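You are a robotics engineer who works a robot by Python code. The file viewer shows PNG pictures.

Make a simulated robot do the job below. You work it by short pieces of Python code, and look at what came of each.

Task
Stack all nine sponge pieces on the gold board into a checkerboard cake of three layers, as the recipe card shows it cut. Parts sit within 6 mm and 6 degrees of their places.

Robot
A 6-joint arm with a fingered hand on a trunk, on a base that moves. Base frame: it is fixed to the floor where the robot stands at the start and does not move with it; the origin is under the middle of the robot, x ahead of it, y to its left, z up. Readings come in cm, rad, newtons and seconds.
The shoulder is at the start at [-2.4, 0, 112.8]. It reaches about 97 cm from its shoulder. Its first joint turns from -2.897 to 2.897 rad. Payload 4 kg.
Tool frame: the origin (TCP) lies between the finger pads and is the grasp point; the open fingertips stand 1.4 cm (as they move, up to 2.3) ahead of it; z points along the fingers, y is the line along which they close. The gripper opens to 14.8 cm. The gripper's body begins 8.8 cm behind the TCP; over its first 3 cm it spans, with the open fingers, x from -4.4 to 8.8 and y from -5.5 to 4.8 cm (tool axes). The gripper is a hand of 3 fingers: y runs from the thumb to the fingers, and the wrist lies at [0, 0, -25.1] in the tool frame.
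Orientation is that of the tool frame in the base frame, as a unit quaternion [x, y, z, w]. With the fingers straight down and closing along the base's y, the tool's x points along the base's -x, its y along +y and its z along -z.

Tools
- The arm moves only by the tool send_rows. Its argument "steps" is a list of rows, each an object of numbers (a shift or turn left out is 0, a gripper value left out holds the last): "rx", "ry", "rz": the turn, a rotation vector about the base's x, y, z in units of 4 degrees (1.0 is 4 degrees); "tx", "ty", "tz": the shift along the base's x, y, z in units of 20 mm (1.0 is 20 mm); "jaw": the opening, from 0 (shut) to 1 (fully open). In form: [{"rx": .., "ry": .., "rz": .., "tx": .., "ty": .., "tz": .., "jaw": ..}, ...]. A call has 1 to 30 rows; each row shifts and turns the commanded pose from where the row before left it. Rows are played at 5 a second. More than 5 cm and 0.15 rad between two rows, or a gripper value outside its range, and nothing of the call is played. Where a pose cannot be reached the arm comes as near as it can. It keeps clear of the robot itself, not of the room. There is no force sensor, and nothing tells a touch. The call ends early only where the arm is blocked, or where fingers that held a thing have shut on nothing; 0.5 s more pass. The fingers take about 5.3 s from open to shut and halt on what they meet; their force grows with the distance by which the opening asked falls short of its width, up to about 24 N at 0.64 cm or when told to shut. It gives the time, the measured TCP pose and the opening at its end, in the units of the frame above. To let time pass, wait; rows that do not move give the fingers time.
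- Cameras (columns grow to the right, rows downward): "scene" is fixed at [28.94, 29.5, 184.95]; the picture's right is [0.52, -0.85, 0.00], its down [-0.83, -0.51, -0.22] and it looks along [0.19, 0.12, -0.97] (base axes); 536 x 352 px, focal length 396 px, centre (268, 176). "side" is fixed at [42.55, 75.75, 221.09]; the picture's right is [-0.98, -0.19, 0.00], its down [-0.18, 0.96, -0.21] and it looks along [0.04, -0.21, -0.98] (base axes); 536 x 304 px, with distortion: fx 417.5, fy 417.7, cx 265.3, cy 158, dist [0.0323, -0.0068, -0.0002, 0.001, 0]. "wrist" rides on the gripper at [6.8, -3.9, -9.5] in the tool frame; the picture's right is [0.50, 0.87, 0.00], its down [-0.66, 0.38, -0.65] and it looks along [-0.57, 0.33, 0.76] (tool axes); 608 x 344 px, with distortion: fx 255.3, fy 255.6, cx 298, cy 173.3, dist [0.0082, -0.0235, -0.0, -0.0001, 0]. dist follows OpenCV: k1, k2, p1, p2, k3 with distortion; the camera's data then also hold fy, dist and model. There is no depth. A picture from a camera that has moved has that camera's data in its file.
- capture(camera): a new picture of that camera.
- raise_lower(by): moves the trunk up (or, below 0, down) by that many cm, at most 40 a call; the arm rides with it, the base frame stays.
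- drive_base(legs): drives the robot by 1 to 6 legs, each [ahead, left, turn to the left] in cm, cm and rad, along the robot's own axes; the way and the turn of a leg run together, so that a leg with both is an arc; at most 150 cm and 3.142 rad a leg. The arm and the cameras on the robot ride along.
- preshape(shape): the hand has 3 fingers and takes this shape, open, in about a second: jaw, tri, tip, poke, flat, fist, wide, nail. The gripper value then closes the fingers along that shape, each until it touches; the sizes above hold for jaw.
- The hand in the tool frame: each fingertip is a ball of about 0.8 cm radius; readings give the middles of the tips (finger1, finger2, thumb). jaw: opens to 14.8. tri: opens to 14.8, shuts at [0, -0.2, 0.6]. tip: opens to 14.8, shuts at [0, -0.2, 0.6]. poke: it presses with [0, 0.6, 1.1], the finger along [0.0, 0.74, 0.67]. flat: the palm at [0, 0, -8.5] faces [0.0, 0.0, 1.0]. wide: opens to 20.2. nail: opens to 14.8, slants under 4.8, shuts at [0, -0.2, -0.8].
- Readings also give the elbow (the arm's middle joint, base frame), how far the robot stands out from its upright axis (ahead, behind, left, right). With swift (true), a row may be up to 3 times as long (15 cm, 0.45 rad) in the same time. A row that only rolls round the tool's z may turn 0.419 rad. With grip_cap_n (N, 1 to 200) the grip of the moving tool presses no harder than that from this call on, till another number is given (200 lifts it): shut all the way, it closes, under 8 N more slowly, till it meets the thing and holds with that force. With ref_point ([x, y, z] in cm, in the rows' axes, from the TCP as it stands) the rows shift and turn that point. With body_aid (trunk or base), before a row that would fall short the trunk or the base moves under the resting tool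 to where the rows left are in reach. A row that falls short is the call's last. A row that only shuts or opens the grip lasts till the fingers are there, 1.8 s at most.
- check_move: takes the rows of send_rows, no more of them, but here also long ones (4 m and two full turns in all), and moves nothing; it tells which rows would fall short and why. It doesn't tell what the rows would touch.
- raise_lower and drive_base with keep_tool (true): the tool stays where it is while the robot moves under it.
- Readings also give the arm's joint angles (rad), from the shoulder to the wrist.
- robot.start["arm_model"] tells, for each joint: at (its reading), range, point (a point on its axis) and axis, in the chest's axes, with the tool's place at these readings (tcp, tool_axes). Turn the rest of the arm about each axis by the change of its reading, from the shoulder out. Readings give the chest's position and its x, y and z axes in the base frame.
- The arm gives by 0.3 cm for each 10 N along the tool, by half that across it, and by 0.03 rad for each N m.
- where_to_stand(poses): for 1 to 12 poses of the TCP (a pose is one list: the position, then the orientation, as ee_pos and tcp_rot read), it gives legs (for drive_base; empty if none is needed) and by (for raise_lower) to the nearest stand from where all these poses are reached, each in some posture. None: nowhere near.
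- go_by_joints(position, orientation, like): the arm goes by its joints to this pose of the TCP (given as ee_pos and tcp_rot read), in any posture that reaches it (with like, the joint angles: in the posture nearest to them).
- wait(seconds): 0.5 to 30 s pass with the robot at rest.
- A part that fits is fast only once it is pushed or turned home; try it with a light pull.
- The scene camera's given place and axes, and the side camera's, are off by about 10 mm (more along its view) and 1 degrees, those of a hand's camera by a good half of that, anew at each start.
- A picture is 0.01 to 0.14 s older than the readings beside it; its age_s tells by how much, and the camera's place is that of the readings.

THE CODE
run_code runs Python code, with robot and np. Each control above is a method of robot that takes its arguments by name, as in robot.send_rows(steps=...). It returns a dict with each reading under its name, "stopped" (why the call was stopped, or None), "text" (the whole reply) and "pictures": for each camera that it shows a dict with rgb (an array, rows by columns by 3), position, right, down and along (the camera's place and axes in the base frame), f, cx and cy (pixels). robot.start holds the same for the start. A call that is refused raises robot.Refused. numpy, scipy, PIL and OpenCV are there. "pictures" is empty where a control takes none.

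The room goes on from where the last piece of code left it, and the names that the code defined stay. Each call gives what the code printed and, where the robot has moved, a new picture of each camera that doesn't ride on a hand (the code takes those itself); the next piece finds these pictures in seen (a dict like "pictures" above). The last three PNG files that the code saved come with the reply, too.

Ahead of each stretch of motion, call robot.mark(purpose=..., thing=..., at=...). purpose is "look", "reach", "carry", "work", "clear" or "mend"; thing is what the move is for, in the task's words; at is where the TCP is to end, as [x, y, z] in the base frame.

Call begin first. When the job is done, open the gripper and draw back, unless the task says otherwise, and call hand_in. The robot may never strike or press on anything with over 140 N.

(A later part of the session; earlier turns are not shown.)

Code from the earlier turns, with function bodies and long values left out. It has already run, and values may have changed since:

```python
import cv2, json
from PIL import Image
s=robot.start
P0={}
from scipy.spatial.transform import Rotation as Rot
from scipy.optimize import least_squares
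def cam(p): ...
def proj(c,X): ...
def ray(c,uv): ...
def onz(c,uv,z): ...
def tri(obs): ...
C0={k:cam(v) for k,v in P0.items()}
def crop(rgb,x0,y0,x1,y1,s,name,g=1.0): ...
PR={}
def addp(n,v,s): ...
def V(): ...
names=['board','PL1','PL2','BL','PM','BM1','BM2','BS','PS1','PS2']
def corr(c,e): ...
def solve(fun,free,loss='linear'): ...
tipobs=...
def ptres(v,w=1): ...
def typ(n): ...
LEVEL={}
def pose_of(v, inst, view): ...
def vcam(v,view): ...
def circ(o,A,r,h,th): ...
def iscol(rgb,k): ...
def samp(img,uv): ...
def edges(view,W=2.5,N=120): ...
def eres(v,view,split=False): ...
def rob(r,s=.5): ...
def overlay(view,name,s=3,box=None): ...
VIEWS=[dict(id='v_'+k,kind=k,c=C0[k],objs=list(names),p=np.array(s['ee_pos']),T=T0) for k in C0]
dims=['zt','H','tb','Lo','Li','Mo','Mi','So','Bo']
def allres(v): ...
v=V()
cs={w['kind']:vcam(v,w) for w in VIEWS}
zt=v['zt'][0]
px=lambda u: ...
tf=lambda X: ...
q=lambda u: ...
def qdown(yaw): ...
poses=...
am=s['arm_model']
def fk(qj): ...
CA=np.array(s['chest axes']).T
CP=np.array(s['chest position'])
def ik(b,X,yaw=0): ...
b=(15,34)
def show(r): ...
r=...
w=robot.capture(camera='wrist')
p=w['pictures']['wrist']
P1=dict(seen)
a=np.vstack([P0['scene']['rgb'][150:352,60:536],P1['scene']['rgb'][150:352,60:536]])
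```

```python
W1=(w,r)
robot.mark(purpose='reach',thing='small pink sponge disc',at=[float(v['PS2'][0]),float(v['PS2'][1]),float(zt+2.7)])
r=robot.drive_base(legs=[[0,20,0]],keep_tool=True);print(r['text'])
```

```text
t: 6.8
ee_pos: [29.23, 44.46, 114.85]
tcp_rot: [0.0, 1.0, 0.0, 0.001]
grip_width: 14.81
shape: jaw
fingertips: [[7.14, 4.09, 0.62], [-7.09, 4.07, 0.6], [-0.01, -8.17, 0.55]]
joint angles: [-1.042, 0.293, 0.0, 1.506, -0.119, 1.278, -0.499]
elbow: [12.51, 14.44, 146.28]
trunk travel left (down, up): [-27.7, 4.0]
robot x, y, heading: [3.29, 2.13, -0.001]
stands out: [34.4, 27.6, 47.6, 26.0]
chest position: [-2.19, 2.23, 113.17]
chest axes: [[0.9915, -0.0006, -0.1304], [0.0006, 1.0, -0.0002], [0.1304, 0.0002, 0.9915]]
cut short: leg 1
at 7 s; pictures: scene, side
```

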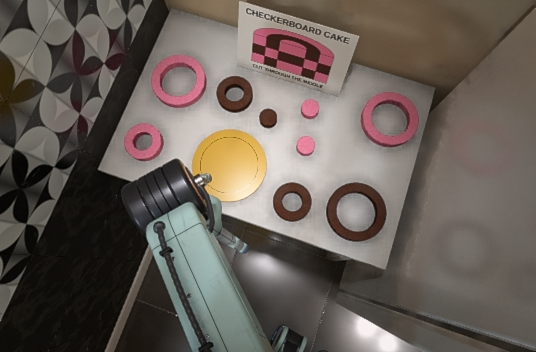

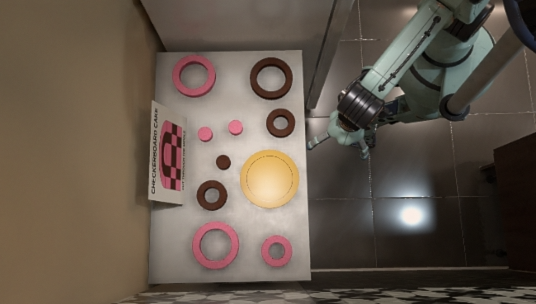

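```python
cur=r
def rows_to(P,p0):
    o=[];p=np.array(p0,float)
    for X in P:
        d=(np.array(X)-p)/2;o.append(dict(tx=float(d[0]),ty=float(d[1]),tz=float(d[2])));p=np.array(X,float)
    return o
sh=np.array([10,32,0.])
for k in names[1:]:
    P=[np.array([45,28,110.])]+[np.r_[xy,z]-sh for xy,z in [(v[k],zt+14),(v[k],zt+1.8),(v[k],zt+14),(v['board'],zt+14),(v['board'],zt+2)]]
    c=robot.check_move(steps=rows_to(P,cur['ee_pos']));print(k,c['text'])
```

```text
PL1 every row is in reach
fingertips at the last pose, as now bent (base frame): [[28.6, 26.1, 83.8], [42.8, 26.1, 83.8], [35.7, 13.8, 83.8]]
PL2 every row is in reach
fingertips at the last pose, as now bent (base frame): [[28.6, 26.1, 83.8], [42.8, 26.1, 83.8], [35.7, 13.8, 83.8]]
BL every row is in reach
fingertips at the last pose, as now bent (base frame): [[28.6, 26.1, 83.8], [42.8, 26.1, 83.8], [35.7, 13.8, 83.8]]
PM every row is in reach
fingertips at the last pose, as now bent (base frame): [[28.6, 26.1, 83.8], [42.8, 26.1, 83.8], [35.7, 13.8, 83.8]]
BM1 every row is in reach
fingertips at the last pose, as now bent (base frame): [[28.6, 26.1, 83.8], [42.8, 26.1, 83.8], [35.7, 13.8, 83.8]]
BM2 every row is in reach
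fingertips at the last pose, as now bent (base frame): [[28.6, 26.1, 83.8], [42.8, 26.1, 83.8], [35.7, 13.8, 83.8]]
BS every row is in reach
fingertips at the last pose, as now bent (base frame): [[28.6, 26.1, 83.8], [42.8, 26.1, 83.8], [35.7, 13.8, 83.8]]
PS1 every row is in reach
fingertips at the last pose, as now bent (base frame): [[28.6, 26.1, 83.8], [42.8, 26.1, 83.8], [35.7, 13.8, 83.8]]
PS2 every row is in reach
fingertips at the last pose, as now bent (base frame): [[28.6, 26.1, 83.8], [42.8, 26.1, 83.8], [35.7, 13.8, 83.8]]
at 7 s; pictures: scene, side
```

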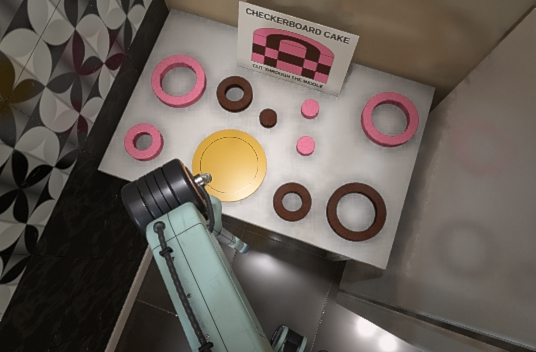

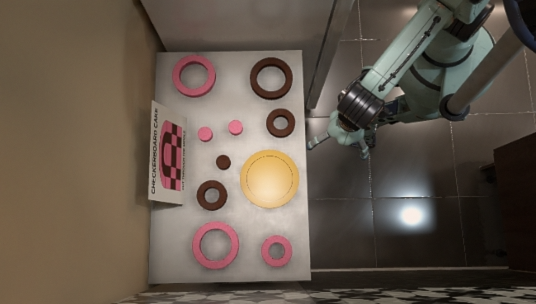

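```python
def path(p0,wps,rad=4.,vmax=3.6,v0=.6,v1=.4,acc=.9,nmin=0):
    P=[np.array(p0,float)]+[np.array(x,float) for x in wps];D=[P[0]]
    for i in range(1,len(P)-1):
        a,b=P[i-1]-P[i],P[i+1]-P[i];la,lb=np.linalg.norm(a),np.linalg.norm(b)
        ra=min(rad,la*.5);rb=min(rad*1.5,lb*.5);A_,B_=P[i]+a/la*ra,P[i]+b/lb*rb
        D+=[(1-t)**2*A_+2*t*(1-t)*P[i]+t*t*B_ for t in np.linspace(0,1,20)]
    D=np.array(D+[P[-1]]);S=np.r_[0,np.cumsum(np.linalg.norm(np.diff(D,axis=0),axis=1))];L=S[-1]
    ss=np.linspace(0,L,600);vv=np.minimum(vmax,np.minimum(np.sqrt(v0**2+2*acc*ss),np.sqrt(v1**2+2*acc*(L-ss))))
    tt=np.r_[0,np.cumsum(np.diff(ss)/((vv[1:]+vv[:-1])/2))];n=max(nmin,int(np.ceil(tt[-1])),1)
    sn=np.interp(np.linspace(0,tt[-1],n+1)[1:],tt,ss)
    return np.stack([np.interp(sn,S,D[:,i]) for i in range(3)],1)
CMD=np.array(cur['ee_pos']);JAW=1.
def go(wps,jaw=None,jspan=(0,1),cap=None,rot=None,**kw):
    global CMD,cur,JAW
    P=path(CMD,wps,**kw);rows=rows_to(P,CMD);n=len(rows)
    if jaw is not None:
        for i,x in enumerate(rows): x['jaw']=float(JAW+(jaw-JAW)*np.clip(((i+1)/n-jspan[0])/(jspan[1]-jspan[0]),0,1))
    if rot is not None:
        for x in rows: x.update(zip(('rx','ry','rz'),map(float,np.degrees(rot)/4/n)))
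    cur=robot.send_rows(steps=rows,**({'grip_cap_n':cap} if cap else {}))
    CMD=P[-1].copy()
    if jaw is not None: JAW=jaw
    extra=[l for l in cur['text'].split('\n') if l.split(':')[0] not in s]
    print('rows',n,'cmd',CMD.round(2),extra);show(cur)
    if cur['stopped'] or np.linalg.norm(CMD-cur['ee_pos'])>.8: raise RuntimeError('off: '+cur['text'])
    return cur
robot.mark(purpose='reach',thing='small pink sponge disc',at=[float(v['PS2'][0]),float(v['PS2'][1]),float(zt+2.7)])
go([(45,25,108)])
W2=(robot.capture(camera='wrist'),cur)
cur=robot.drive_base(legs=[[0,12,0],[10,20,0]]);print(cur['text']);CMD=np.array(cur['ee_pos'])
W3=(robot.capture(camera='wrist'),cur)
Image.fromarray(np.vstack([W2[0]['pictures']['wrist']['rgb'],W3[0]['pictures']['wrist']['rgb']])).resize((1216,1376)).save('a.png')
for w,r in (W2,W3): print(Rot.from_quat(r['tcp_rot']).inv().apply(w['pictures']['wrist']['position']-r['ee_pos']))
```

```text
rows 11 cmd [ 45.  25. 108.] ["joints allow a turn about the tool's z of: [4.014, -1.92]"]
{'stopped': None, 't': 9.3, 'ee_pos': [45.15, 25.03, 108.06], 'tcp_rot': [0.0, 1.0, 0.001, 0.001], 'grip_width': 14.81, 'fingertips': [[7.14, 4.09, 0.62], [-7.09, 4.07, 0.6], [-0.01, -8.17, 0.55]], 'joint angles': [-0.503, 0.274, 0.0, 1.669, -0.07, 1.086, -1.038], 'robot x, y, heading': [3.29, 2.13, -0.001], 'chest position': [-2.23, 2.2, 113.17]}
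t: 13.2
ee_pos: [55.25, 56.34, 108.04]
tcp_rot: [0.0, 1.0, 0.0, 0.001]
grip_width: 14.81
shape: jaw
fingertips: [[7.14, 4.09, 0.62], [-7.09, 4.07, 0.6], [-0.01, -8.17, 0.55]]
joint angles: [-0.504, 0.272, 0.0, 1.672, -0.072, 1.084, -1.037]
elbow: [27.3, 40.3, 145.73]
trunk travel left (down, up): [-27.7, 4.0]
robot x, y, heading: [13.08, 33.16, 0.001]
stands out: [50.4, 27.6, 35.3, 26.0]
chest position: [8.02, 33.48, 113.22]
chest axes: [[0.9915, 0.0009, -0.1303], [-0.001, 1.0, -0.0002], [0.1303, 0.0003, 0.9915]]
[ 6.551 -3.891 -9.541]
[ 6.621 -3.81  -9.483]
at 13 s; pictures: scene, side, a.png
```

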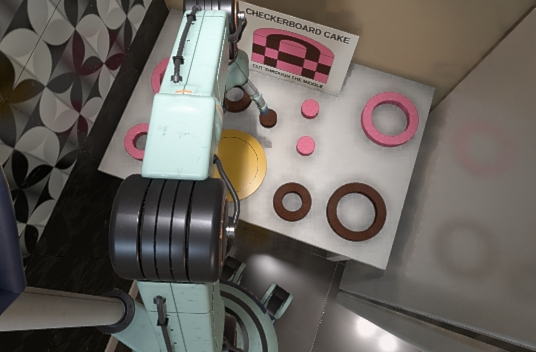

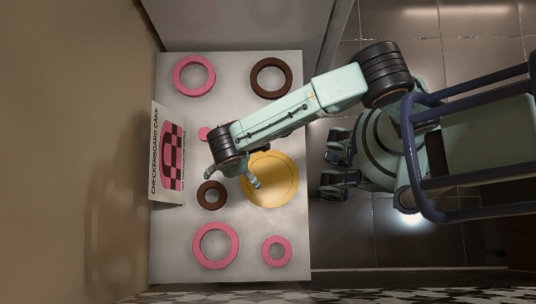

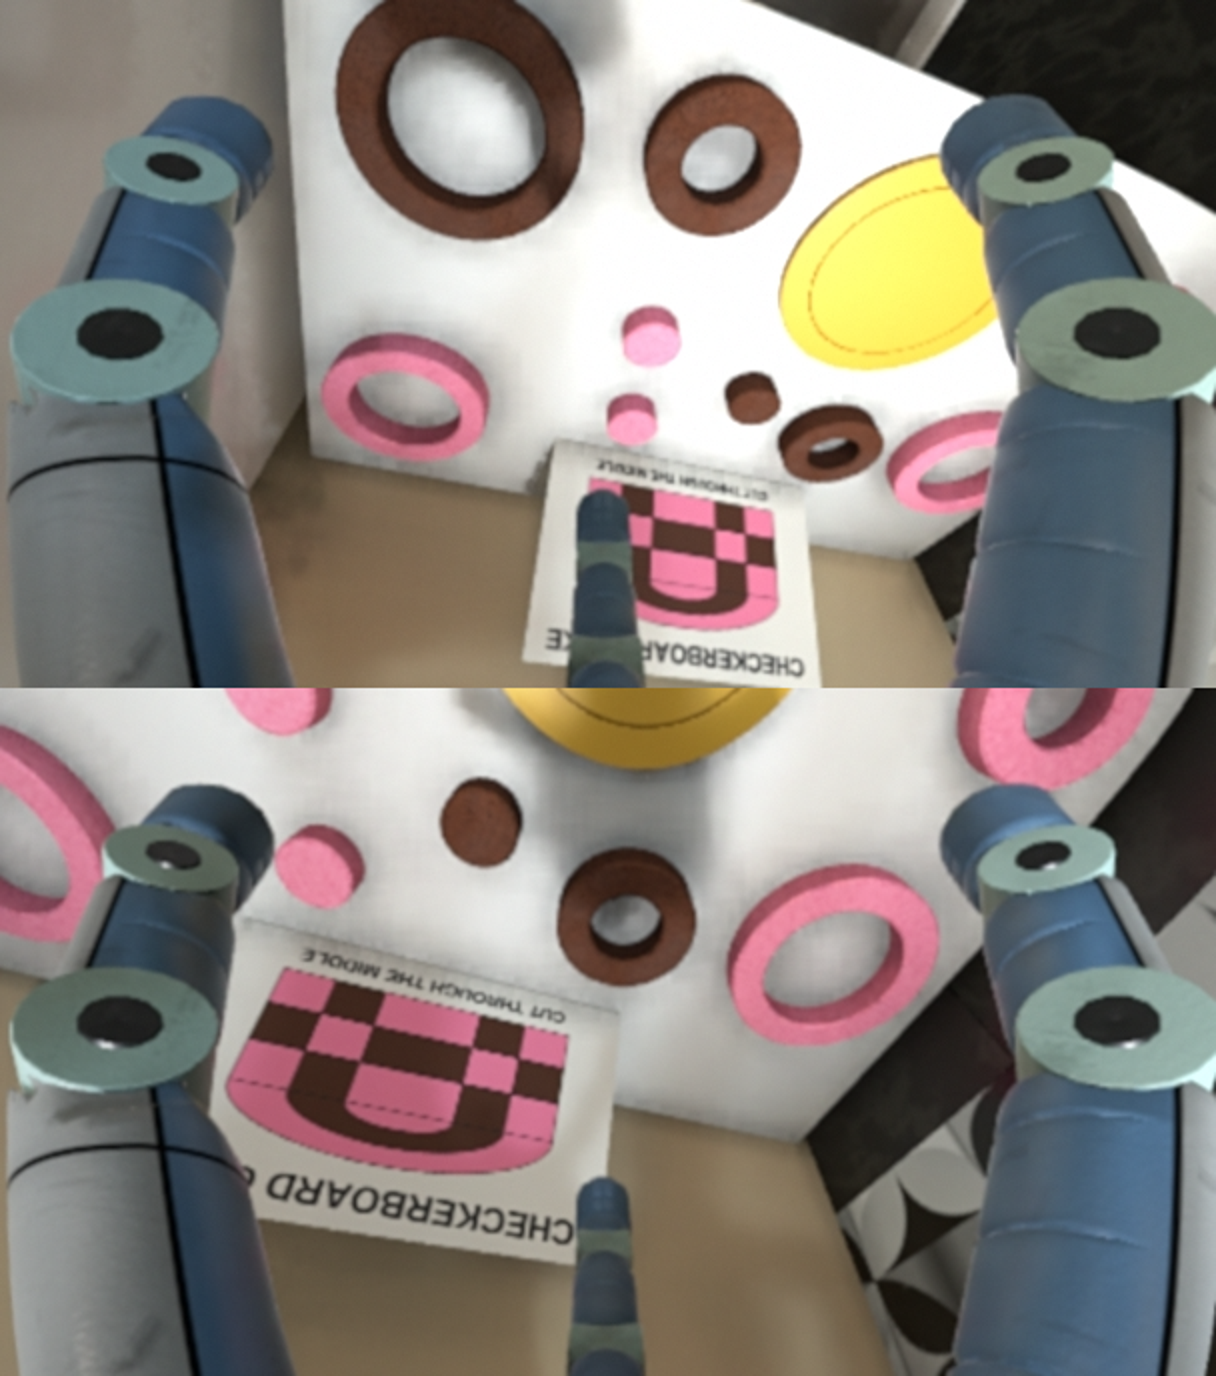

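```python
import time
def lin(view):
    v=V();keys=[view['kind'],'bias_'+view['kind'],'zt','H','tb']+([view['id']] if view['id'] in PR else [])
    for e in view['E']:
        for k in (e['inst'],e['rk']):
            if k not in keys: keys.append(k)
    r0s=eres(v,view,True);r0=np.concatenate(r0s);off=np.r_[0,np.cumsum([len(x) for x in r0s])];J=[]
    for k in keys:
        sub=[i for i,e in enumerate(view['E']) if k in(e['inst'],e['rk'])] or list(range(len(view['E'])))
        vw=dict(view,E=[view['E'][i] for i in sub])
        for j in range(len(v[k])):
            v2=dict(v);v2[k]=v[k].copy();v2[k][j]+=1e-5;col=np.zeros(len(r0))
            for i,x in zip(sub,eres(v2,vw,True)): col[off[i]:off[i+1]]=(x-r0s[i])/1e-5
            J.append(col)
    J=np.array(J).T;sc=max(.5,2.*np.median(abs(r0)));wt=1/(1+(r0/sc)**2)/view.get('sig',1.)**2
    view['L']=(keys,np.concatenate([v[k] for k in keys]),(J.T*wt)@J,(J.T*wt)@r0)
EXTRA=[]  # (keys, fun)
def linx(keys,fun):
    v=V();r0=fun(v);J=[]
    for k in keys:
        for j in range(len(v[k])):
            v2=dict(v);v2[k]=v[k].copy();v2[k][j]+=1e-5;J.append((fun(v2)-r0)/1e-5)
    J=np.array(J).T;return keys,np.concatenate([v[k] for k in keys]),J.T@J,J.T@r0
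def gn():
    global SD
    idx={};n=0
    for k in PR: idx[k]=np.arange(n,n+len(PR[k][0]));n+=len(PR[k][0])
    x,m,sg=[np.concatenate([PR[k][i] for k in PR]) for i in range(3)]
    A=np.diag(1/sg**2);g=(x-m)/sg**2
    for keys,x0,Hh,gg in [w['L'] for w in VIEWS if 'L' in w]+[linx(*e) for e in EXTRA]:
        ii=np.concatenate([idx[k] for k in keys]);A[np.ix_(ii,ii)]+=Hh;g[ii]+=gg+Hh@(x[ii]-x0)
    C=np.linalg.inv(A);x=x-C@g;sd=np.sqrt(np.diag(C))
    for k in PR: PR[k][0]=x[idx[k]]
    SD={k:sd[idx[k]] for k in PR}
def fit(vs,Ws=(4,2.5,1.5),N=120):
    for W in Ws:
        for w in vs: edges(w,W,N)
        for _ in range(2):
            for w in vs: lin(w)
            gn()
    for w in vs:
        print(w['id'],[(e['inst'],e['rk'],len(x),round(float(np.median(x)),2),round(float(np.median(abs(x))),2)) for e,x in zip(w['E'],eres(V(),w,True))])
def pp(*ks):
    for k in ks: print(' ',k,PR[k][0],'+-',SD[k])
def addview(objs,w=None,r=None):
    w=w or robot.capture(camera='wrist');r=r or cur
    view=dict(id='v%d'%len(VIEWS),kind='wrist',c=cam(w['pictures']['wrist']),objs=list(objs),p=np.array(r['ee_pos']),T=Rot.from_quat(r['tcp_rot']).as_matrix(),tips=np.array(r['fingertips']))
    addp(view['id'],np.zeros(6),[.05]*3+[.0015]*3);VIEWS.append(view);return view
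EXTRA.append((['scene','side','wrist'],lambda v:np.concatenate([(proj(corr(C0[c],v[c]),X)[0]-u)/(1.5 if c!='wrist' else 4) for c,X,u in tipobs])))
t=time.time()
for w in VIEWS: lin(w)
nv=[addview(names,*W) for W in (W1,W2,W3)]
fit(nv);fit(VIEWS,(1.5,));print(time.time()-t)
pp('wrist','v_wrist','v3','v4','v5',*dims,*names,'bias_wrist')
for w in VIEWS[2:]: print((w['c']['R']@w['T']).round(4).ravel())
```

```text
v3 [('board', 'Bo', 120, 0.1, 0.21), ('PL1', 'Lo', 120, 0.04, 0.1), ('PL1', 'Li', 95, -0.17, 0.21), ('PL2', 'Lo', 56, 0.06, 0.09), ('PL2', 'Li', 43, -0.2, 0.2), ('BL', 'Lo', 76, -0.16, 0.16), ('BL', 'Li', 29, 0.08, 0.12), ('PM', 'Mo', 120, 0.02, 0.11), ('PM', 'Mi', 78, -0.14, 0.16), ('BM1', 'Mo', 120, -0.14, 0.14), ('BM1', 'Mi', 75, 0.14, 0.16), ('BM2', 'Mo', 120, -0.04, 0.1), ('BM2', 'Mi', 98, 0.06, 0.11), ('BS', 'So', 120, -0.25, 0.25), ('PS1', 'So', 115, 0.12, 0.13), ('PS2', 'So', 120, 0.01, 0.15)]
v4 [('board', 'Bo', 80, 0.01, 0.11), ('PL1', 'Lo', 75, 0.15, 0.18), ('PL1', 'Li', 64, -0.43, 0.44), ('PL2', 'Lo', 120, 0.13, 0.16), ('PL2', 'Li', 96, -0.07, 0.1), ('BL', 'Lo', 97, -0.11, 0.19), ('BL', 'Li', 114, 0.06, 0.17), ('BM1', 'Mo', 120, -0.11, 0.12), ('BM1', 'Mi', 50, -0.08, 0.13), ('BM2', 'Mo', 120, -0.02, 0.12), ('BM2', 'Mi', 104, -0.02, 0.13), ('BS', 'So', 120, -0.29, 0.29), ('PS1', 'So', 120, 0.11, 0.15), ('PS2', 'So', 120, 0.01, 0.1)]
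v5 [('board', 'Bo', 33, -0.03, 0.13), ('PL1', 'Lo', 120, 0.02, 0.18), ('PL1', 'Li', 101, -0.04, 0.11), ('PL2', 'Lo', 34, 0.02, 0.1), ('PL2', 'Li', 45, -0.05, 0.11), ('PM', 'Mo', 49, 0.14, 0.15), ('PM', 'Mi', 42, -0.05, 0.12), ('BM1', 'Mo', 120, 0.03, 0.12), ('BM1', 'Mi', 100, -0.07, 0.14), ('BS', 'So', 120, -0.1, 0.12), ('PS1', 'So', 111, 0.13, 0.15), ('PS2', 'So', 47, 0.08, 0.12)]
v_scene [('board', 'Bo', 111, -0.02, 0.21), ('PL1', 'Lo', 119, -0.02, 0.13), ('PL1', 'Li', 102, 0.08, 0.21), ('PL2', 'Lo', 119, 0.12, 0.17), ('PL2', 'Li', 104, -0.03, 0.11), ('BL', 'Lo', 120, -0.06, 0.09), ('BL', 'Li', 116, 0.15, 0.17), ('PM', 'Mo', 120, 0.22, 0.23), ('PM', 'Mi', 95, 0.09, 0.17), ('BM1', 'Mo', 120, -0.11, 0.11), ('BM1', 'Mi', 102, 0.03, 0.09), ('BM2', 'Mo', 120, 0.01, 0.07), ('BM2', 'Mi', 114, -0.03, 0.07), ('BS', 'So', 120, -0.18, 0.18), ('PS1', 'So', 120, 0.11, 0.13), ('PS2', 'So', 120, 0.21, 0.21)]
v_side [('board', 'Bo', 120, -0.14, 0.26), ('PL1', 'Lo', 120, -0.03, 0.26), ('PL1', 'Li', 108, 0.28, 0.3), ('PL2', 'Lo', 119, 0.15, 0.16), ('PL2', 'Li', 101, 0.0, 0.11), ('BL', 'Lo', 120, -0.04, 0.08), ('BL', 'Li', 113, 0.06, 0.09), ('PM', 'Mo', 120, 0.06, 0.36), ('PM', 'Mi', 117, 0.56, 0.56), ('BM1', 'Mo', 120, 0.04, 0.08), ('BM1', 'Mi', 114, -0.03, 0.12), ('BM2', 'Mo', 120, -0.02, 0.06), ('BM2', 'Mi', 109, -0.07, 0.09), ('BS', 'So', 120, -0.05, 0.07), ('PS1', 'So', 120, 0.14, 0.16), ('PS2', 'So', 120, 0.19, 0.19)]
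v_wrist [('board', 'Bo', 120, 0.07, 0.17), ('PL1', 'Lo', 120, 0.0, 0.09), ('PL1', 'Li', 93, -0.22, 0.22), ('PL2', 'Lo', 65, 0.06, 0.14), ('PL2', 'Li', 59, -0.19, 0.19), ('BL', 'Lo', 56, -0.17, 0.17), ('BL', 'Li', 23, 0.23, 0.23), ('PM', 'Mo', 120, 0.07, 0.1), ('PM', 'Mi', 69, -0.14, 0.18), ('BM1', 'Mo', 120, -0.22, 0.22), ('BM1', 'Mi', 66, 0.12, 0.12), ('BM2', 'Mo', 120, -0.09, 0.11), ('BM2', 'Mi', 96, 0.07, 0.16), ('BS', 'So', 120, -0.27, 0.27), ('PS1', 'So', 120, 0.1, 0.13), ('PS2', 'So', 120, -0.06, 0.11)]
v3 [('board', 'Bo', 120, 0.06, 0.21), ('PL1', 'Lo', 120, 0.03, 0.1), ('PL1', 'Li', 95, -0.16, 0.2), ('PL2', 'Lo', 56, 0.06, 0.09), ('PL2', 'Li', 43, -0.18, 0.19), ('BL', 'Lo', 76, -0.15, 0.16), ('BL', 'Li', 29, 0.1, 0.13), ('PM', 'Mo', 120, 0.02, 0.1), ('PM', 'Mi', 78, -0.14, 0.16), ('BM1', 'Mo', 120, -0.14, 0.15), ('BM1', 'Mi', 75, 0.14, 0.16), ('BM2', 'Mo', 120, -0.05, 0.1), ('BM2', 'Mi', 98, 0.06, 0.11), ('BS', 'So', 120, -0.24, 0.24), ('PS1', 'So', 115, 0.13, 0.13), ('PS2', 'So', 120, 0.02, 0.15)]
v4 [('board', 'Bo', 80, -0.0, 0.1), ('PL1', 'Lo', 75, 0.16, 0.19), ('PL1', 'Li', 64, -0.43, 0.44), ('PL2', 'Lo', 120, 0.12, 0.16), ('PL2', 'Li', 97, -0.07, 0.11), ('BL', 'Lo', 97, -0.12, 0.19), ('BL', 'Li', 114, 0.08, 0.18), ('BM1', 'Mo', 120, -0.12, 0.12), ('BM1', 'Mi', 50, -0.08, 0.13), ('BM2', 'Mo', 120, -0.02, 0.12), ('BM2', 'Mi', 104, -0.01, 0.12), ('BS', 'So', 120, -0.29, 0.29), ('PS1', 'So', 120, 0.11, 0.15), ('PS2', 'So', 120, 0.01, 0.09)]
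v5 [('board', 'Bo', 33, -0.0, 0.13), ('PL1', 'Lo', 120, 0.02, 0.18), ('PL1', 'Li', 101, -0.03, 0.11), ('PL2', 'Lo', 34, 0.02, 0.1), ('PL2', 'Li', 45, -0.04, 0.1), ('PM', 'Mo', 49, 0.14, 0.15), ('PM', 'Mi', 42, -0.05, 0.12), ('BM1', 'Mo', 120, 0.03, 0.12), ('BM1', 'Mi', 100, -0.07, 0.15), ('BS', 'So', 120, -0.09, 0.11), ('PS1', 'So', 111, 0.13, 0.15), ('PS2', 'So', 47, 0.08, 0.12)]
1.5160579681396484
  wrist [-0.033 -0.13   0.513 -0.001 -0.001  0.002] +- [0.134 0.173 0.24  0.001 0.001 0.002]
  v_wrist [-0.007 -0.035 -0.09  -0.001  0.001 -0.   ] +- [0.041 0.04  0.034 0.001 0.001 0.001]
  v3 [-0.011  0.068  0.083  0.001  0.    -0.   ] +- [0.039 0.039 0.032 0.001 0.001 0.001]
  v4 [ 0.022 -0.018 -0.008 -0.001 -0.001 -0.   ] +- [0.042 0.041 0.035 0.001 0.001 0.001]
  v5 [ 0.001 -0.016  0.017  0.     0.     0.001] +- [0.043 0.04  0.038 0.001 0.001 0.001]
  zt [82.172] +- [0.262]
  H [2.458] +- [0.028]
  tb [0.437] +- [0.051]
  Lo [7.47] +- [0.017]
  Li [5.105] +- [0.015]
  Mo [4.935] +- [0.013]
  Mi [2.593] +- [0.011]
  So [2.42] +- [0.011]
  Bo [10.042] +- [0.024]
  board [45.749 54.058] +- [0.158 0.15 ]
  PL1 [58.65  78.838] +- [0.175 0.171]
  PL2 [78.837 23.622] +- [0.191 0.17 ]
  BL [52.05  19.316] +- [0.165 0.153]
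  PM [39.015 76.881] +- [0.163 0.162]
  BM1 [63.409 63.437] +- [0.171 0.161]
  BM2 [45.737 34.601] +- [0.156 0.146]
  BS [62.115 51.825] +- [0.167 0.155]
  PS1 [70.313 43.457] +- [0.176 0.159]
  PS2 [60.595 39.194] +- [0.166 0.153]
  bias_wrist [-0.124] +- [0.065]
[ 0.499  0.866 -0.001 -0.656  0.378 -0.653 -0.566  0.327  0.757]
[ 0.499  0.867 -0.001 -0.658  0.378 -0.652 -0.565  0.325  0.758]
[ 0.498  0.867  0.    -0.657  0.378 -0.652 -0.565  0.325  0.758]
[ 0.5    0.866 -0.001 -0.657  0.378 -0.652 -0.565  0.327  0.758]
at 13 s; pictures: none, as the robot has not moved
```

```python
def mark(p,t,X): robot.mark(purpose=p,thing=t,at=[round(float(a),2) for a in X])
v=V();zt=v['zt'][0]
mark('reach','small pink sponge disc',np.r_[v['PS2'],zt+2.8])
go([np.r_[v['PS2'],zt+12],np.r_[v['PS2'],zt+7]],jaw=.49,nmin=14)
w=addview(names);fit([w],(8,4,2));overlay(w,'a.png');pp('wrist',w['id'],*dims,'PS2','board','bias_wrist')
```

```text
rows 14 cmd [60.6  39.19 89.17] ["joints allow a turn about the tool's z of: [4.363, -1.571]"]
{'stopped': None, 't': 16.5, 'ee_pos': [60.73, 39.42, 89.27], 'tcp_rot': [-0.001, 1.0, 0.0, 0.001], 'grip_width': 6.89, 'fingertips': [[3.55, 1.95, 0.51], [-3.46, 1.98, 0.5], [0.08, -4.33, 0.47]], 'joint angles': [-0.117, 0.546, 0.0, 1.82, -0.024, 0.646, -1.436], 'robot x, y, heading': [13.09, 33.18, 0.001], 'chest position': [8.01, 33.49, 113.22]}
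v6 [('board', 'Bo', 18, 0.59, 0.63), ('PL1', 'Lo', 9, 0.9, 0.9), ('PL1', 'Li', 12, -1.02, 1.02), ('PL2', 'Lo', 22, 0.08, 0.17), ('BM1', 'Mo', 46, 0.01, 0.19), ('BS', 'So', 120, -0.18, 0.18), ('PS1', 'So', 83, 0.14, 0.19), ('PS2', 'So', 86, 0.45, 0.48)]
  wrist [-0.02  -0.123  0.502 -0.001 -0.     0.001] +- [0.134 0.173 0.239 0.001 0.001 0.001]
  v6 [ 0.017  0.009  0.039 -0.    -0.001 -0.001] +- [0.037 0.035 0.039 0.001 0.001 0.001]
  zt [82.223] +- [0.255]
  H [2.484] +- [0.019]
  tb [0.451] +- [0.044]
  Lo [7.471] +- [0.013]
  Li [5.086] +- [0.012]
  Mo [4.94] +- [0.01]
  Mi [2.578] +- [0.01]
  So [2.435] +- [0.008]
  Bo [10.049] +- [0.018]
  PS2 [60.517 39.165] +- [0.158 0.149]
  board [45.729 54.024] +- [0.154 0.147]
  bias_wrist [-0.227] +- [0.045]
at 16 s; pictures: scene, side, a.png
```

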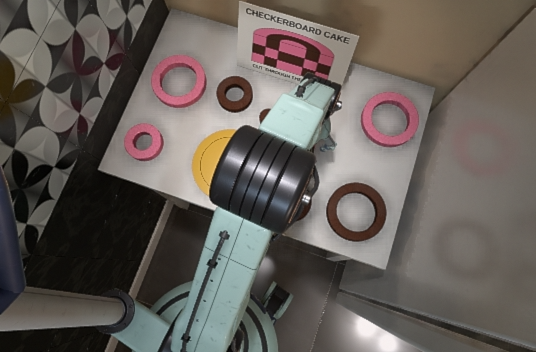

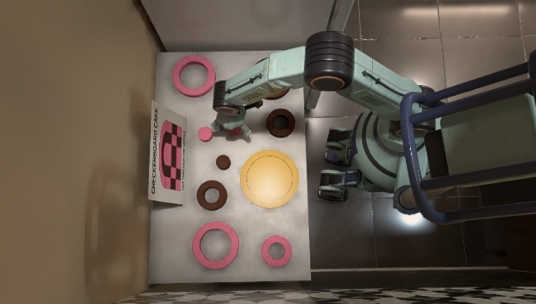

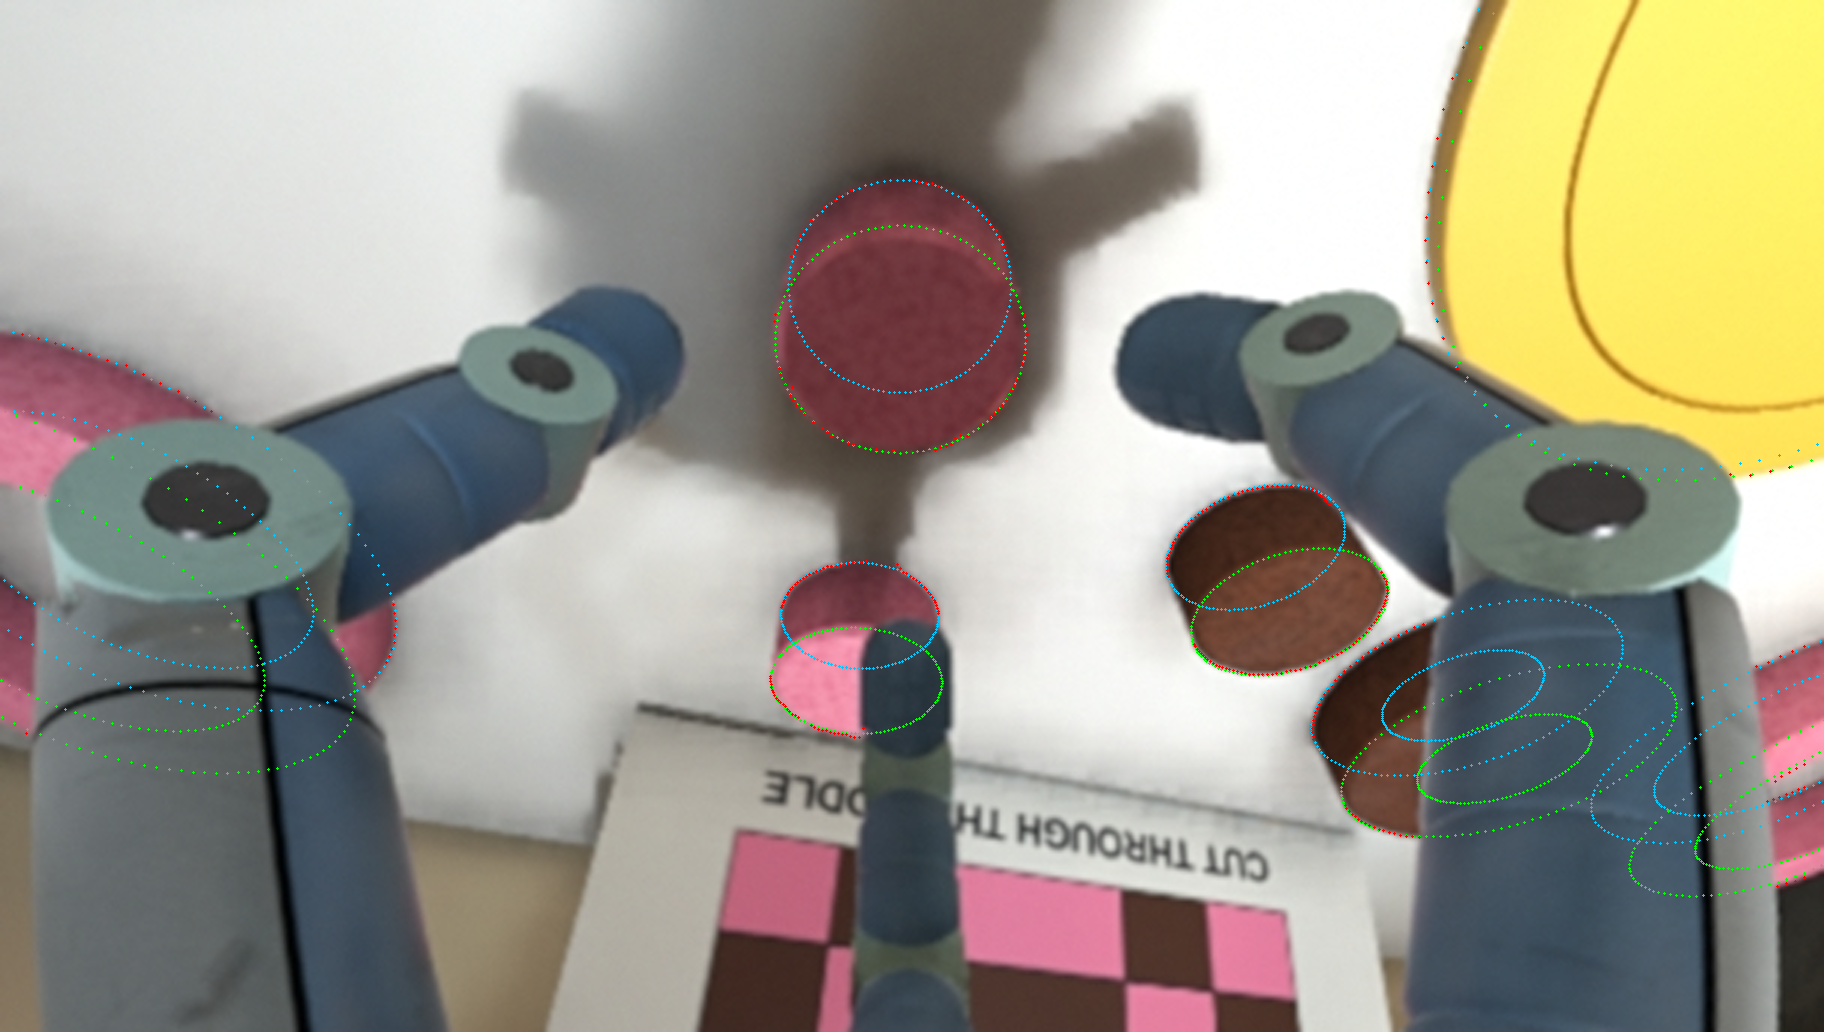

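```python
def ballpts(c,X,r,th):
    d=X-c['C'];L=np.linalg.norm(d);d/=L;a=c['R'][0]-d*(d@c['R'][0]);a/=np.linalg.norm(a);b=np.cross(d,a)
    return proj(c,c['C']+d+np.tan(np.arcsin(r/L))*(np.outer(np.cos(th),a)+np.outer(np.sin(th),b)))
def tipsheet(views,name,r=.8):
    out=[]
    for w in views:
        c=vcam(V(),w);row=[]
        for X in w['tips']@w['T'].T+w['p']:
            u0=np.round(proj(c,X)[0]).astype(int)-40;S=7
            im=cv2.resize((255*(w['c']['rgb'][u0[1]:u0[1]+80,u0[0]:u0[0]+80]/255.)**.7).astype(np.uint8),None,fx=S,fy=S,interpolation=cv2.INTER_CUBIC)
            for u in (ballpts(c,X,r,np.linspace(0,6.28,40))-u0+.5)*S-.5: cv2.circle(im,(int(u[0]),int(u[1])),2,(255,255,0),-1)
            row.append(im);print(w['id'],u0)
        out.append(np.hstack(row))
    Image.fromarray(np.vstack(out)).save(name)
tipsheet([VIEWS[4],VIEWS[6]],'a.png')
```

```text
v4 [450  31]
v4 [259 214]
v4 [71 34]
v6 [345  85]
v6 [261 178]
v6 [174  83]
at 16 s; pictures: a.png
```

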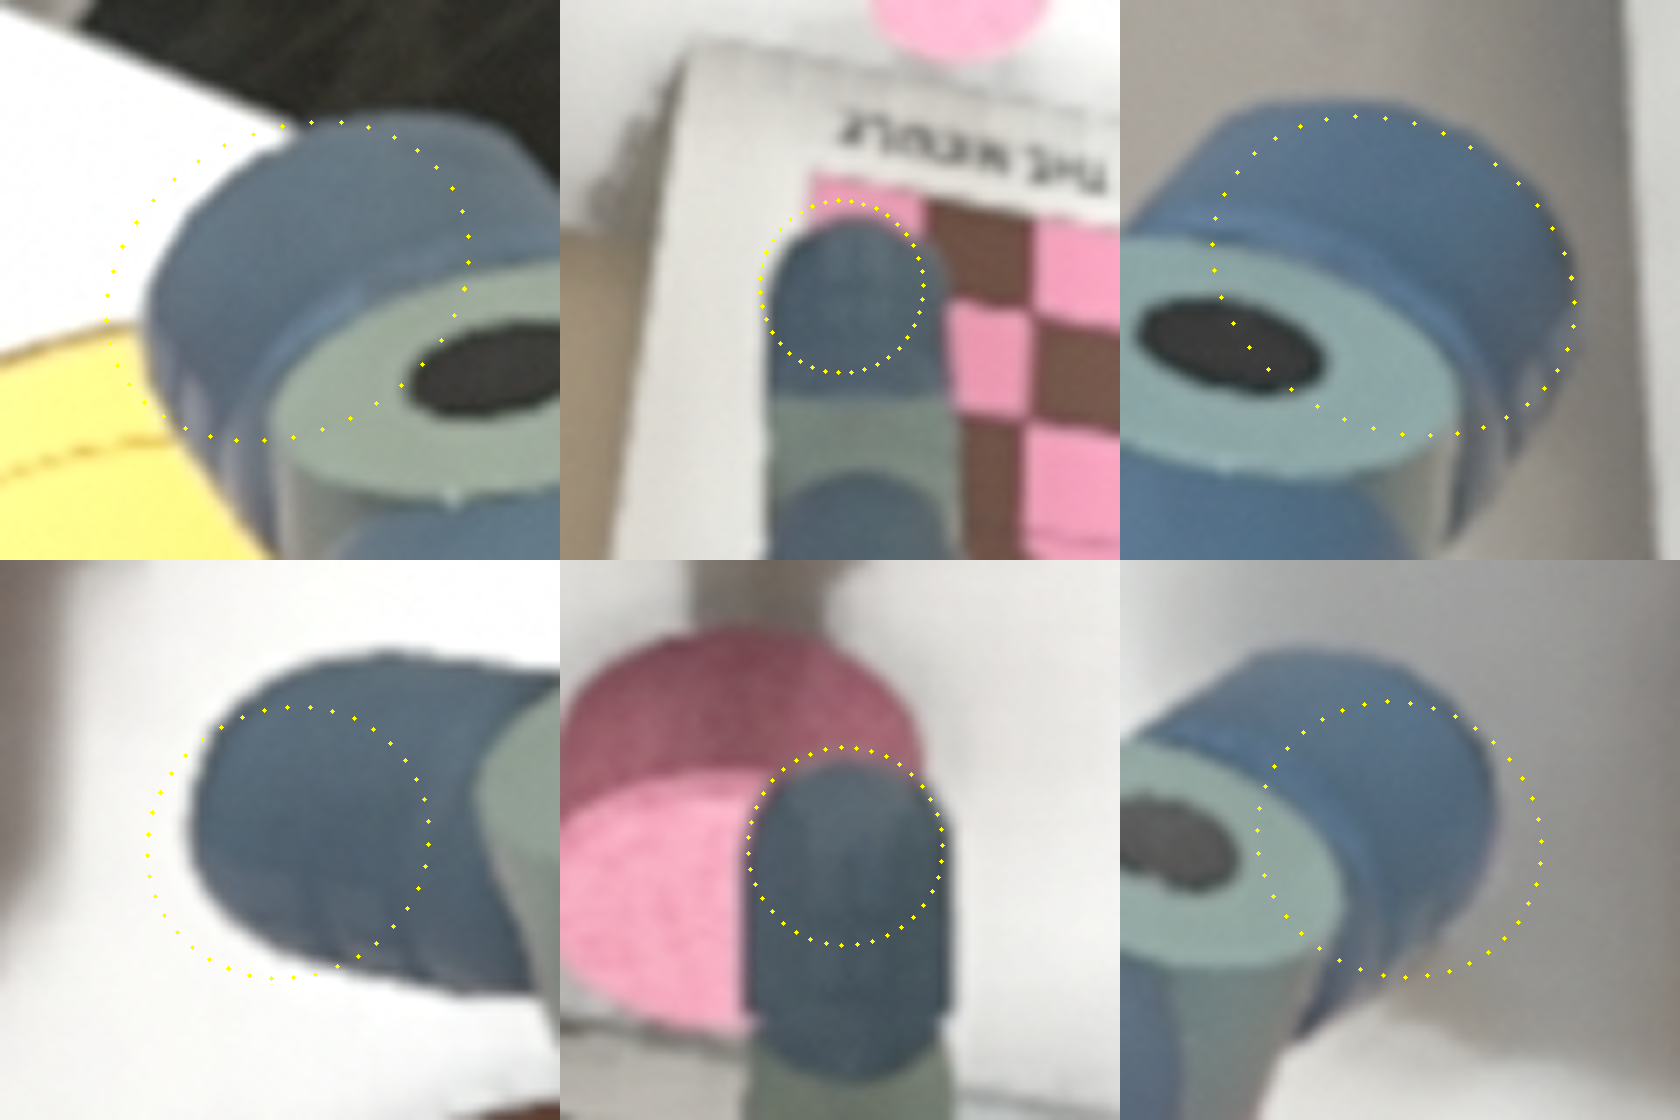

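```python
cur=robot.wait(seconds=.5);show(cur)
old=VIEWS.pop();w=addview(names);fit([w],(4,2));pp('wrist',w['id'],'zt','PS2')
print(old['c']['C'],w['c']['C'],w['T'].T@(w['c']['C']-w['p']))
tipsheet([VIEWS[5],VIEWS[6]],'a.png')
```

```text
{'stopped': None, 't': 17.0, 'ee_pos': [60.72, 39.42, 89.28], 'tcp_rot': [0.0, 1.0, 0.0, 0.001], 'grip_width': 7.02, 'fingertips': [[3.66, 2.1, 0.6], [-3.75, 2.23, 0.61], [-0.01, -4.4, 0.65]], 'joint angles': [-0.117, 0.545, 0.0, 1.82, -0.024, 0.646, -1.435], 'robot x, y, heading': [13.09, 33.18, 0.001], 'chest position': [8.0, 33.49, 113.22]}
v6 [('board', 'Bo', 18, 0.72, 0.8), ('PL1', 'Lo', 9, 0.83, 0.83), ('PL1', 'Li', 12, -1.03, 1.03), ('PL2', 'Lo', 23, 0.14, 0.17), ('PL2', 'Li', 10, -0.66, 0.66), ('BM1', 'Mo', 45, -0.01, 0.14), ('BS', 'So', 120, -0.17, 0.17), ('PS1', 'So', 81, 0.16, 0.21), ('PS2', 'So', 85, 0.45, 0.53)]
  wrist [-0.022 -0.125  0.509 -0.001 -0.     0.002] +- [0.134 0.173 0.239 0.001 0.001 0.001]
  v6 [ 0.016  0.007  0.034  0.    -0.001 -0.001] +- [0.037 0.035 0.039 0.001 0.001 0.001]
  zt [82.206] +- [0.255]
  PS2 [60.536 39.17 ] +- [0.158 0.149]
[54.03 35.29 98.7 ] [54.02 35.29 98.7 ] [ 6.681 -4.13  -9.433]
v5 [450  32]
v5 [258 215]
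v5 [68 34]
v6 [350  84]
v6 [262 181]
v6 [173  81]
at 17 s; pictures: scene, side, a.png
```

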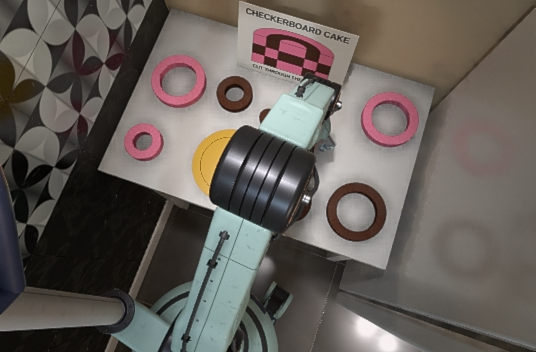

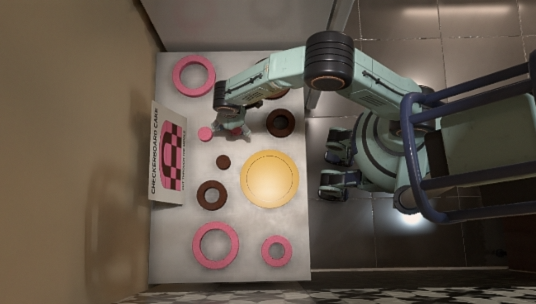

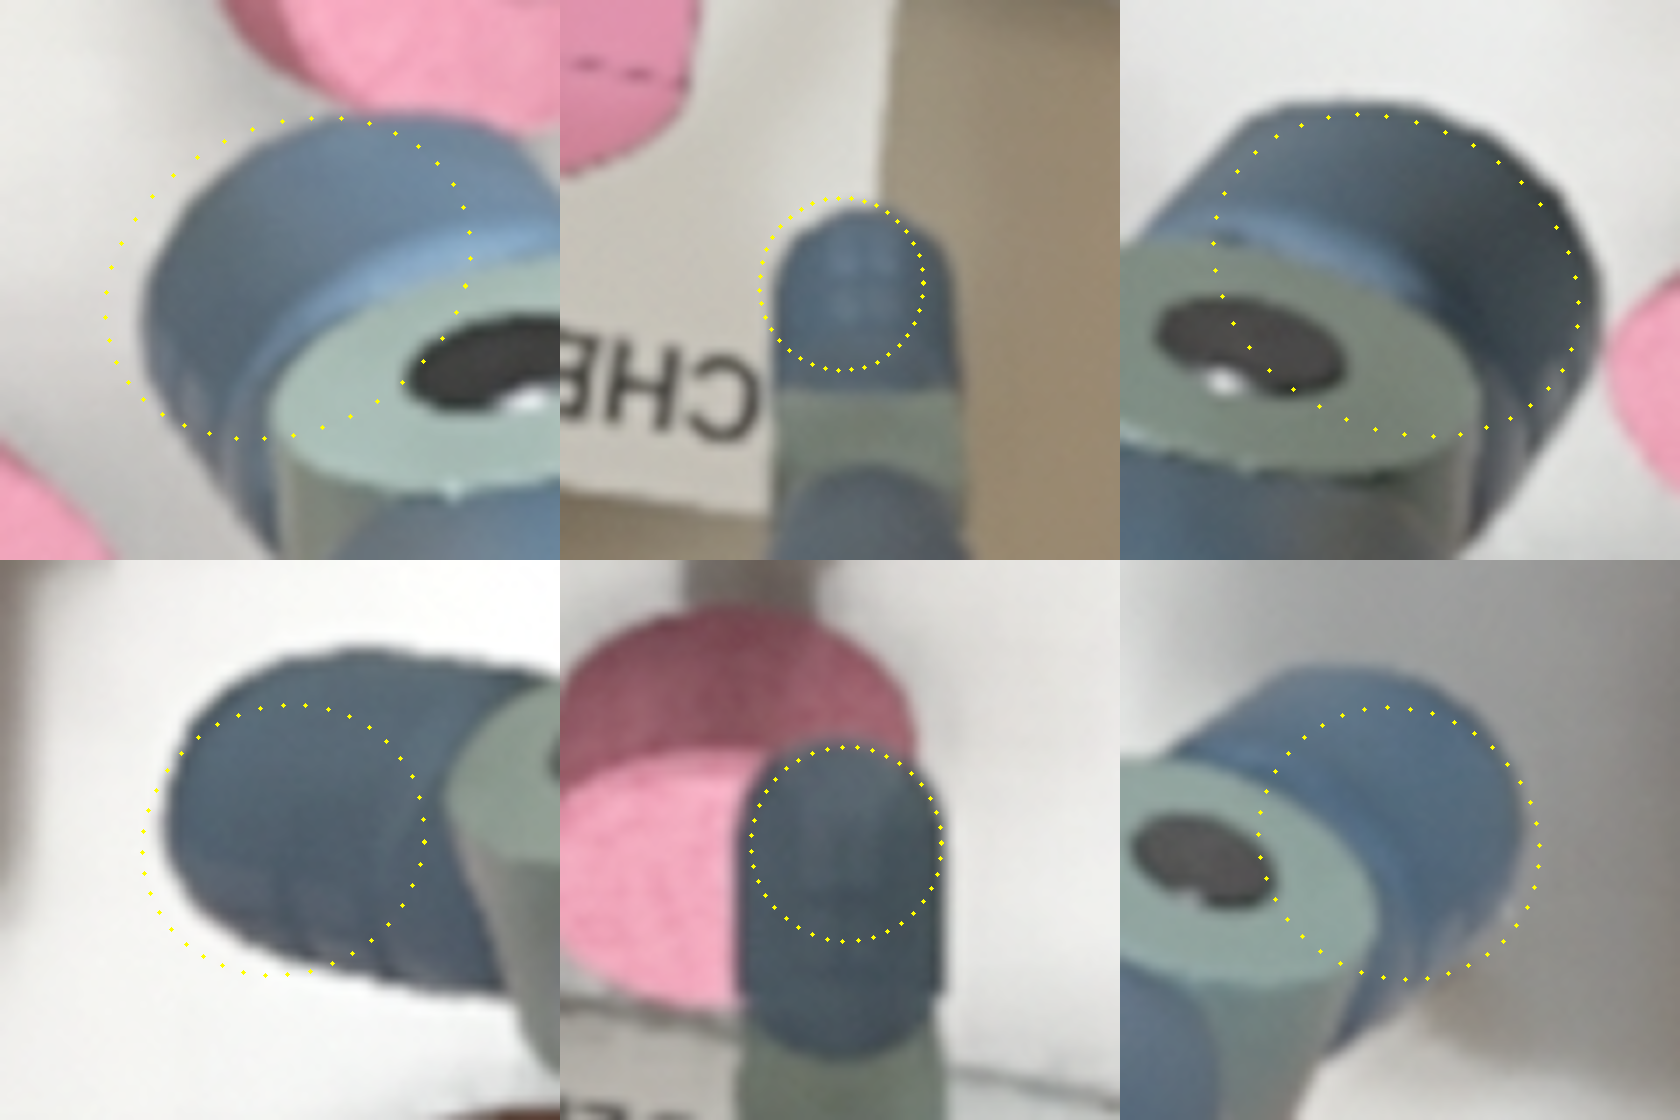

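```python
CN=np.array([6.67,-3.85,-9.46]);RN=cam(dict(right=[.5,.866,0],down=[-.6563,.3789,-.6524],along=[-.565,.3262,.7579],position=CN,f=1,cx=0,cy=0,rgb=None))['R']
def toolpose(v,view):
    c=corr(view['c'],v[view['id']]);T=c['R'].T@RN;return c['C']-T@CN,T
def vcam(v,view):
    c=view['c']
    if view['id'] in v: c=corr(c,v[view['id']])
    return corr(c,v[view['kind']])
def pose_of(v,inst,view):
    if inst.startswith('board'): return np.r_[v[inst],v['zt'][0]],np.eye(3),v['tb'][0]
    H=v['H'][0]
    if '_h' in inst:
        tp,T=toolpose(v,view);p=v[inst];A=T@Rot.from_rotvec([p[3],p[4],0]).as_matrix()@np.diag([-1,1,-1.])
        return tp+T@p[:3]-A[:,2]*H/2,A,H
    z=v['zt'][0]
    if inst in LEVEL: z+=v['tb'][0]+LEVEL[inst]*H
    return np.r_[v[inst],z],np.eye(3),H
def blend(view):
    view['Craw']=view['c']['C'].copy();view['c']['C']=.5*view['c']['C']+.5*(view['p']+view['T']@CN);PR[view['id']][2][:3]=.07
_av=addview
def addview(objs):
    w=_av(objs);blend(w);w['cmd']=CMD.copy();return w
for w in VIEWS[2:]: w['c']=dict(w['c']);blend(w)
VIEWS[-1]['cmd']=CMD.copy()
for _ in range(2):
    for w in VIEWS: lin(w)
    gn()
v=V()
for w in VIEWS[2:]: tp,T=toolpose(v,w);print(w['id'],w['p']-tp,w['Craw']-T@CN-tp)
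pp('wrist','zt','PS2','board');zt=v['zt'][0]
OFF=toolpose(v,VIEWS[-1])[0]-CMD;print('OFF',OFF)
def grip(j,cap=None,n=1):
    global cur,JAW
    cur=robot.send_rows(steps=[dict(jaw=float(j))]*n,**({'grip_cap_n':cap} if cap else {}));JAW=j;show(cur)
    print([l for l in cur['text'].split('\n') if l.split(':')[0] not in s])
go([np.r_[v['PS2'],zt+2.0]-OFF],vmax=1.8,acc=.5)
grip(0,8)
```

```text
v_wrist [-0.021  0.048  0.047] [ 0.114  0.05  -0.068]
v3 [-0.144 -0.031  0.005] [-0.079 -0.06  -0.001]
v4 [-0.027  0.009 -0.058] [ 0.088 -0.04   0.017]
v5 [ 0.    -0.05  -0.012] [ 0.047 -0.007  0.012]
v6 [0.012 0.164 0.039] [ 0.004 -0.098  0.022]
  wrist [-0.044 -0.121  0.535 -0.001 -0.001  0.002] +- [0.135 0.173 0.24  0.001 0.001 0.002]
  zt [82.174] +- [0.26]
  PS2 [60.526 39.219] +- [0.162 0.153]
  board [45.724 54.068] +- [0.156 0.149]
OFF [0.113 0.063 0.069]
rows 5 cmd [60.41 39.16 84.11] ["joints allow a turn about the tool's z of: [4.363, -1.571]"]
{'stopped': None, 't': 18.5, 'ee_pos': [60.54, 39.18, 84.12], 'tcp_rot': [-0.001, 1.0, 0.0, 0.001], 'grip_width': 7.13, 'fingertips': [[3.85, 2.22, 0.58], [-3.78, 2.1, 0.65], [-0.01, -4.4, 0.65]], 'joint angles': [-0.113, 0.646, 0.0, 1.824, -0.03, 0.541, -1.433], 'robot x, y, heading': [13.09, 33.18, 0.001], 'chest position': [8.0, 33.49, 113.22]}
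{'stopped': None, 't': 20.0, 'ee_pos': [60.54, 39.18, 84.12], 'tcp_rot': [0.0, 1.0, 0.0, 0.001], 'grip_width': 4.46, 'fingertips': [[2.58, 1.51, 0.54], [-2.6, 1.55, 0.65], [-0.02, -2.92, 0.49]], 'joint angles': [-0.113, 0.646, 0.0, 1.826, -0.03, 0.541, -1.433], 'robot x, y, heading': [13.09, 33.18, 0.001], 'chest position': [8.0, 33.49, 113.22]}
["joints allow a turn about the tool's z of: [4.363, -1.571]"]
at 20 s; pictures: scene, side
```

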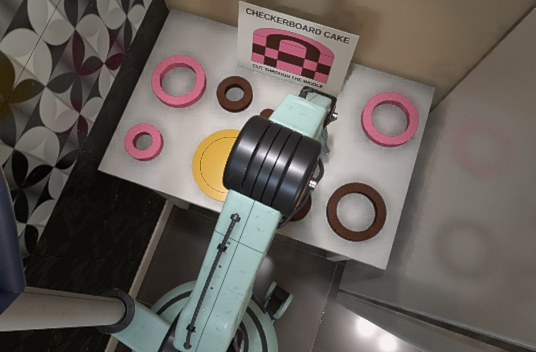

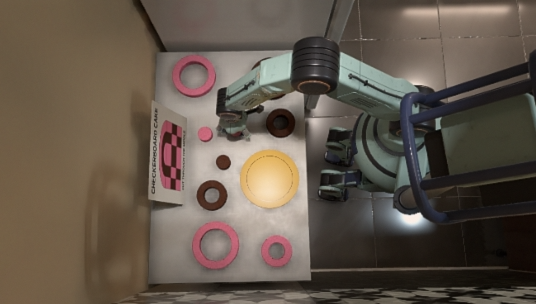

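```python
ONT=list(names)
def heldview(n,tag,extra=(),init=None,Ws=(8,4,2),tilt=.015):
    k=n+'_h'+tag
    addp(k,init if init is not None else [0,0,.7,0,0],[1,1,.5,tilt,tilt])
    w=addview([o for o in ONT if o!=n]+[k]+list(extra));fit([w],Ws,N=180);overlay(w,'a.png');pp(w['id'],k,'zt','H','tb',*extra);return w,k
def tipc(t):
    t=np.array(t)[:,:2];A=np.c_[2*t,np.ones(3)];x=np.linalg.solve(A,(t**2).sum(1));return x[:2],np.sqrt(x[2]+x[:2]@x[:2])
w,k=heldview('PS2','0');print(tipc(cur['fingertips']));pp('So','wrist','bias_wrist')
```

```text
v7 [('board', 'Bo', 36, 0.23, 0.28), ('PL1', 'Lo', 9, 0.94, 0.94), ('PL2', 'Lo', 24, 0.81, 0.81), ('PL2', 'Li', 21, -1.38, 1.38), ('BM1', 'Mo', 35, 0.04, 0.19), ('BS', 'So', 95, -0.03, 0.19), ('PS1', 'So', 92, 0.2, 0.34), ('PS2_h0', 'So', 118, -0.05, 0.25)]
  v7 [-0.025  0.06  -0.019 -0.003  0.001  0.   ] +- [0.043 0.041 0.046 0.001 0.001 0.001]
  PS2_h0 [ 0.089  0.223  0.641  0.007 -0.002] +- [0.151 0.145 0.224 0.01  0.012]
  zt [82.134] +- [0.23]
  H [2.535] +- [0.015]
  tb [0.505] +- [0.038]
(array([-0.021,  0.059]), np.float64(2.9787786496641075))
  So [2.435] +- [0.008]
  wrist [-0.049 -0.116  0.53  -0.002 -0.001  0.002] +- [0.134 0.163 0.218 0.001 0.001 0.002]
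  bias_wrist [-0.299] +- [0.041]
at 20 s; pictures: a.png
```

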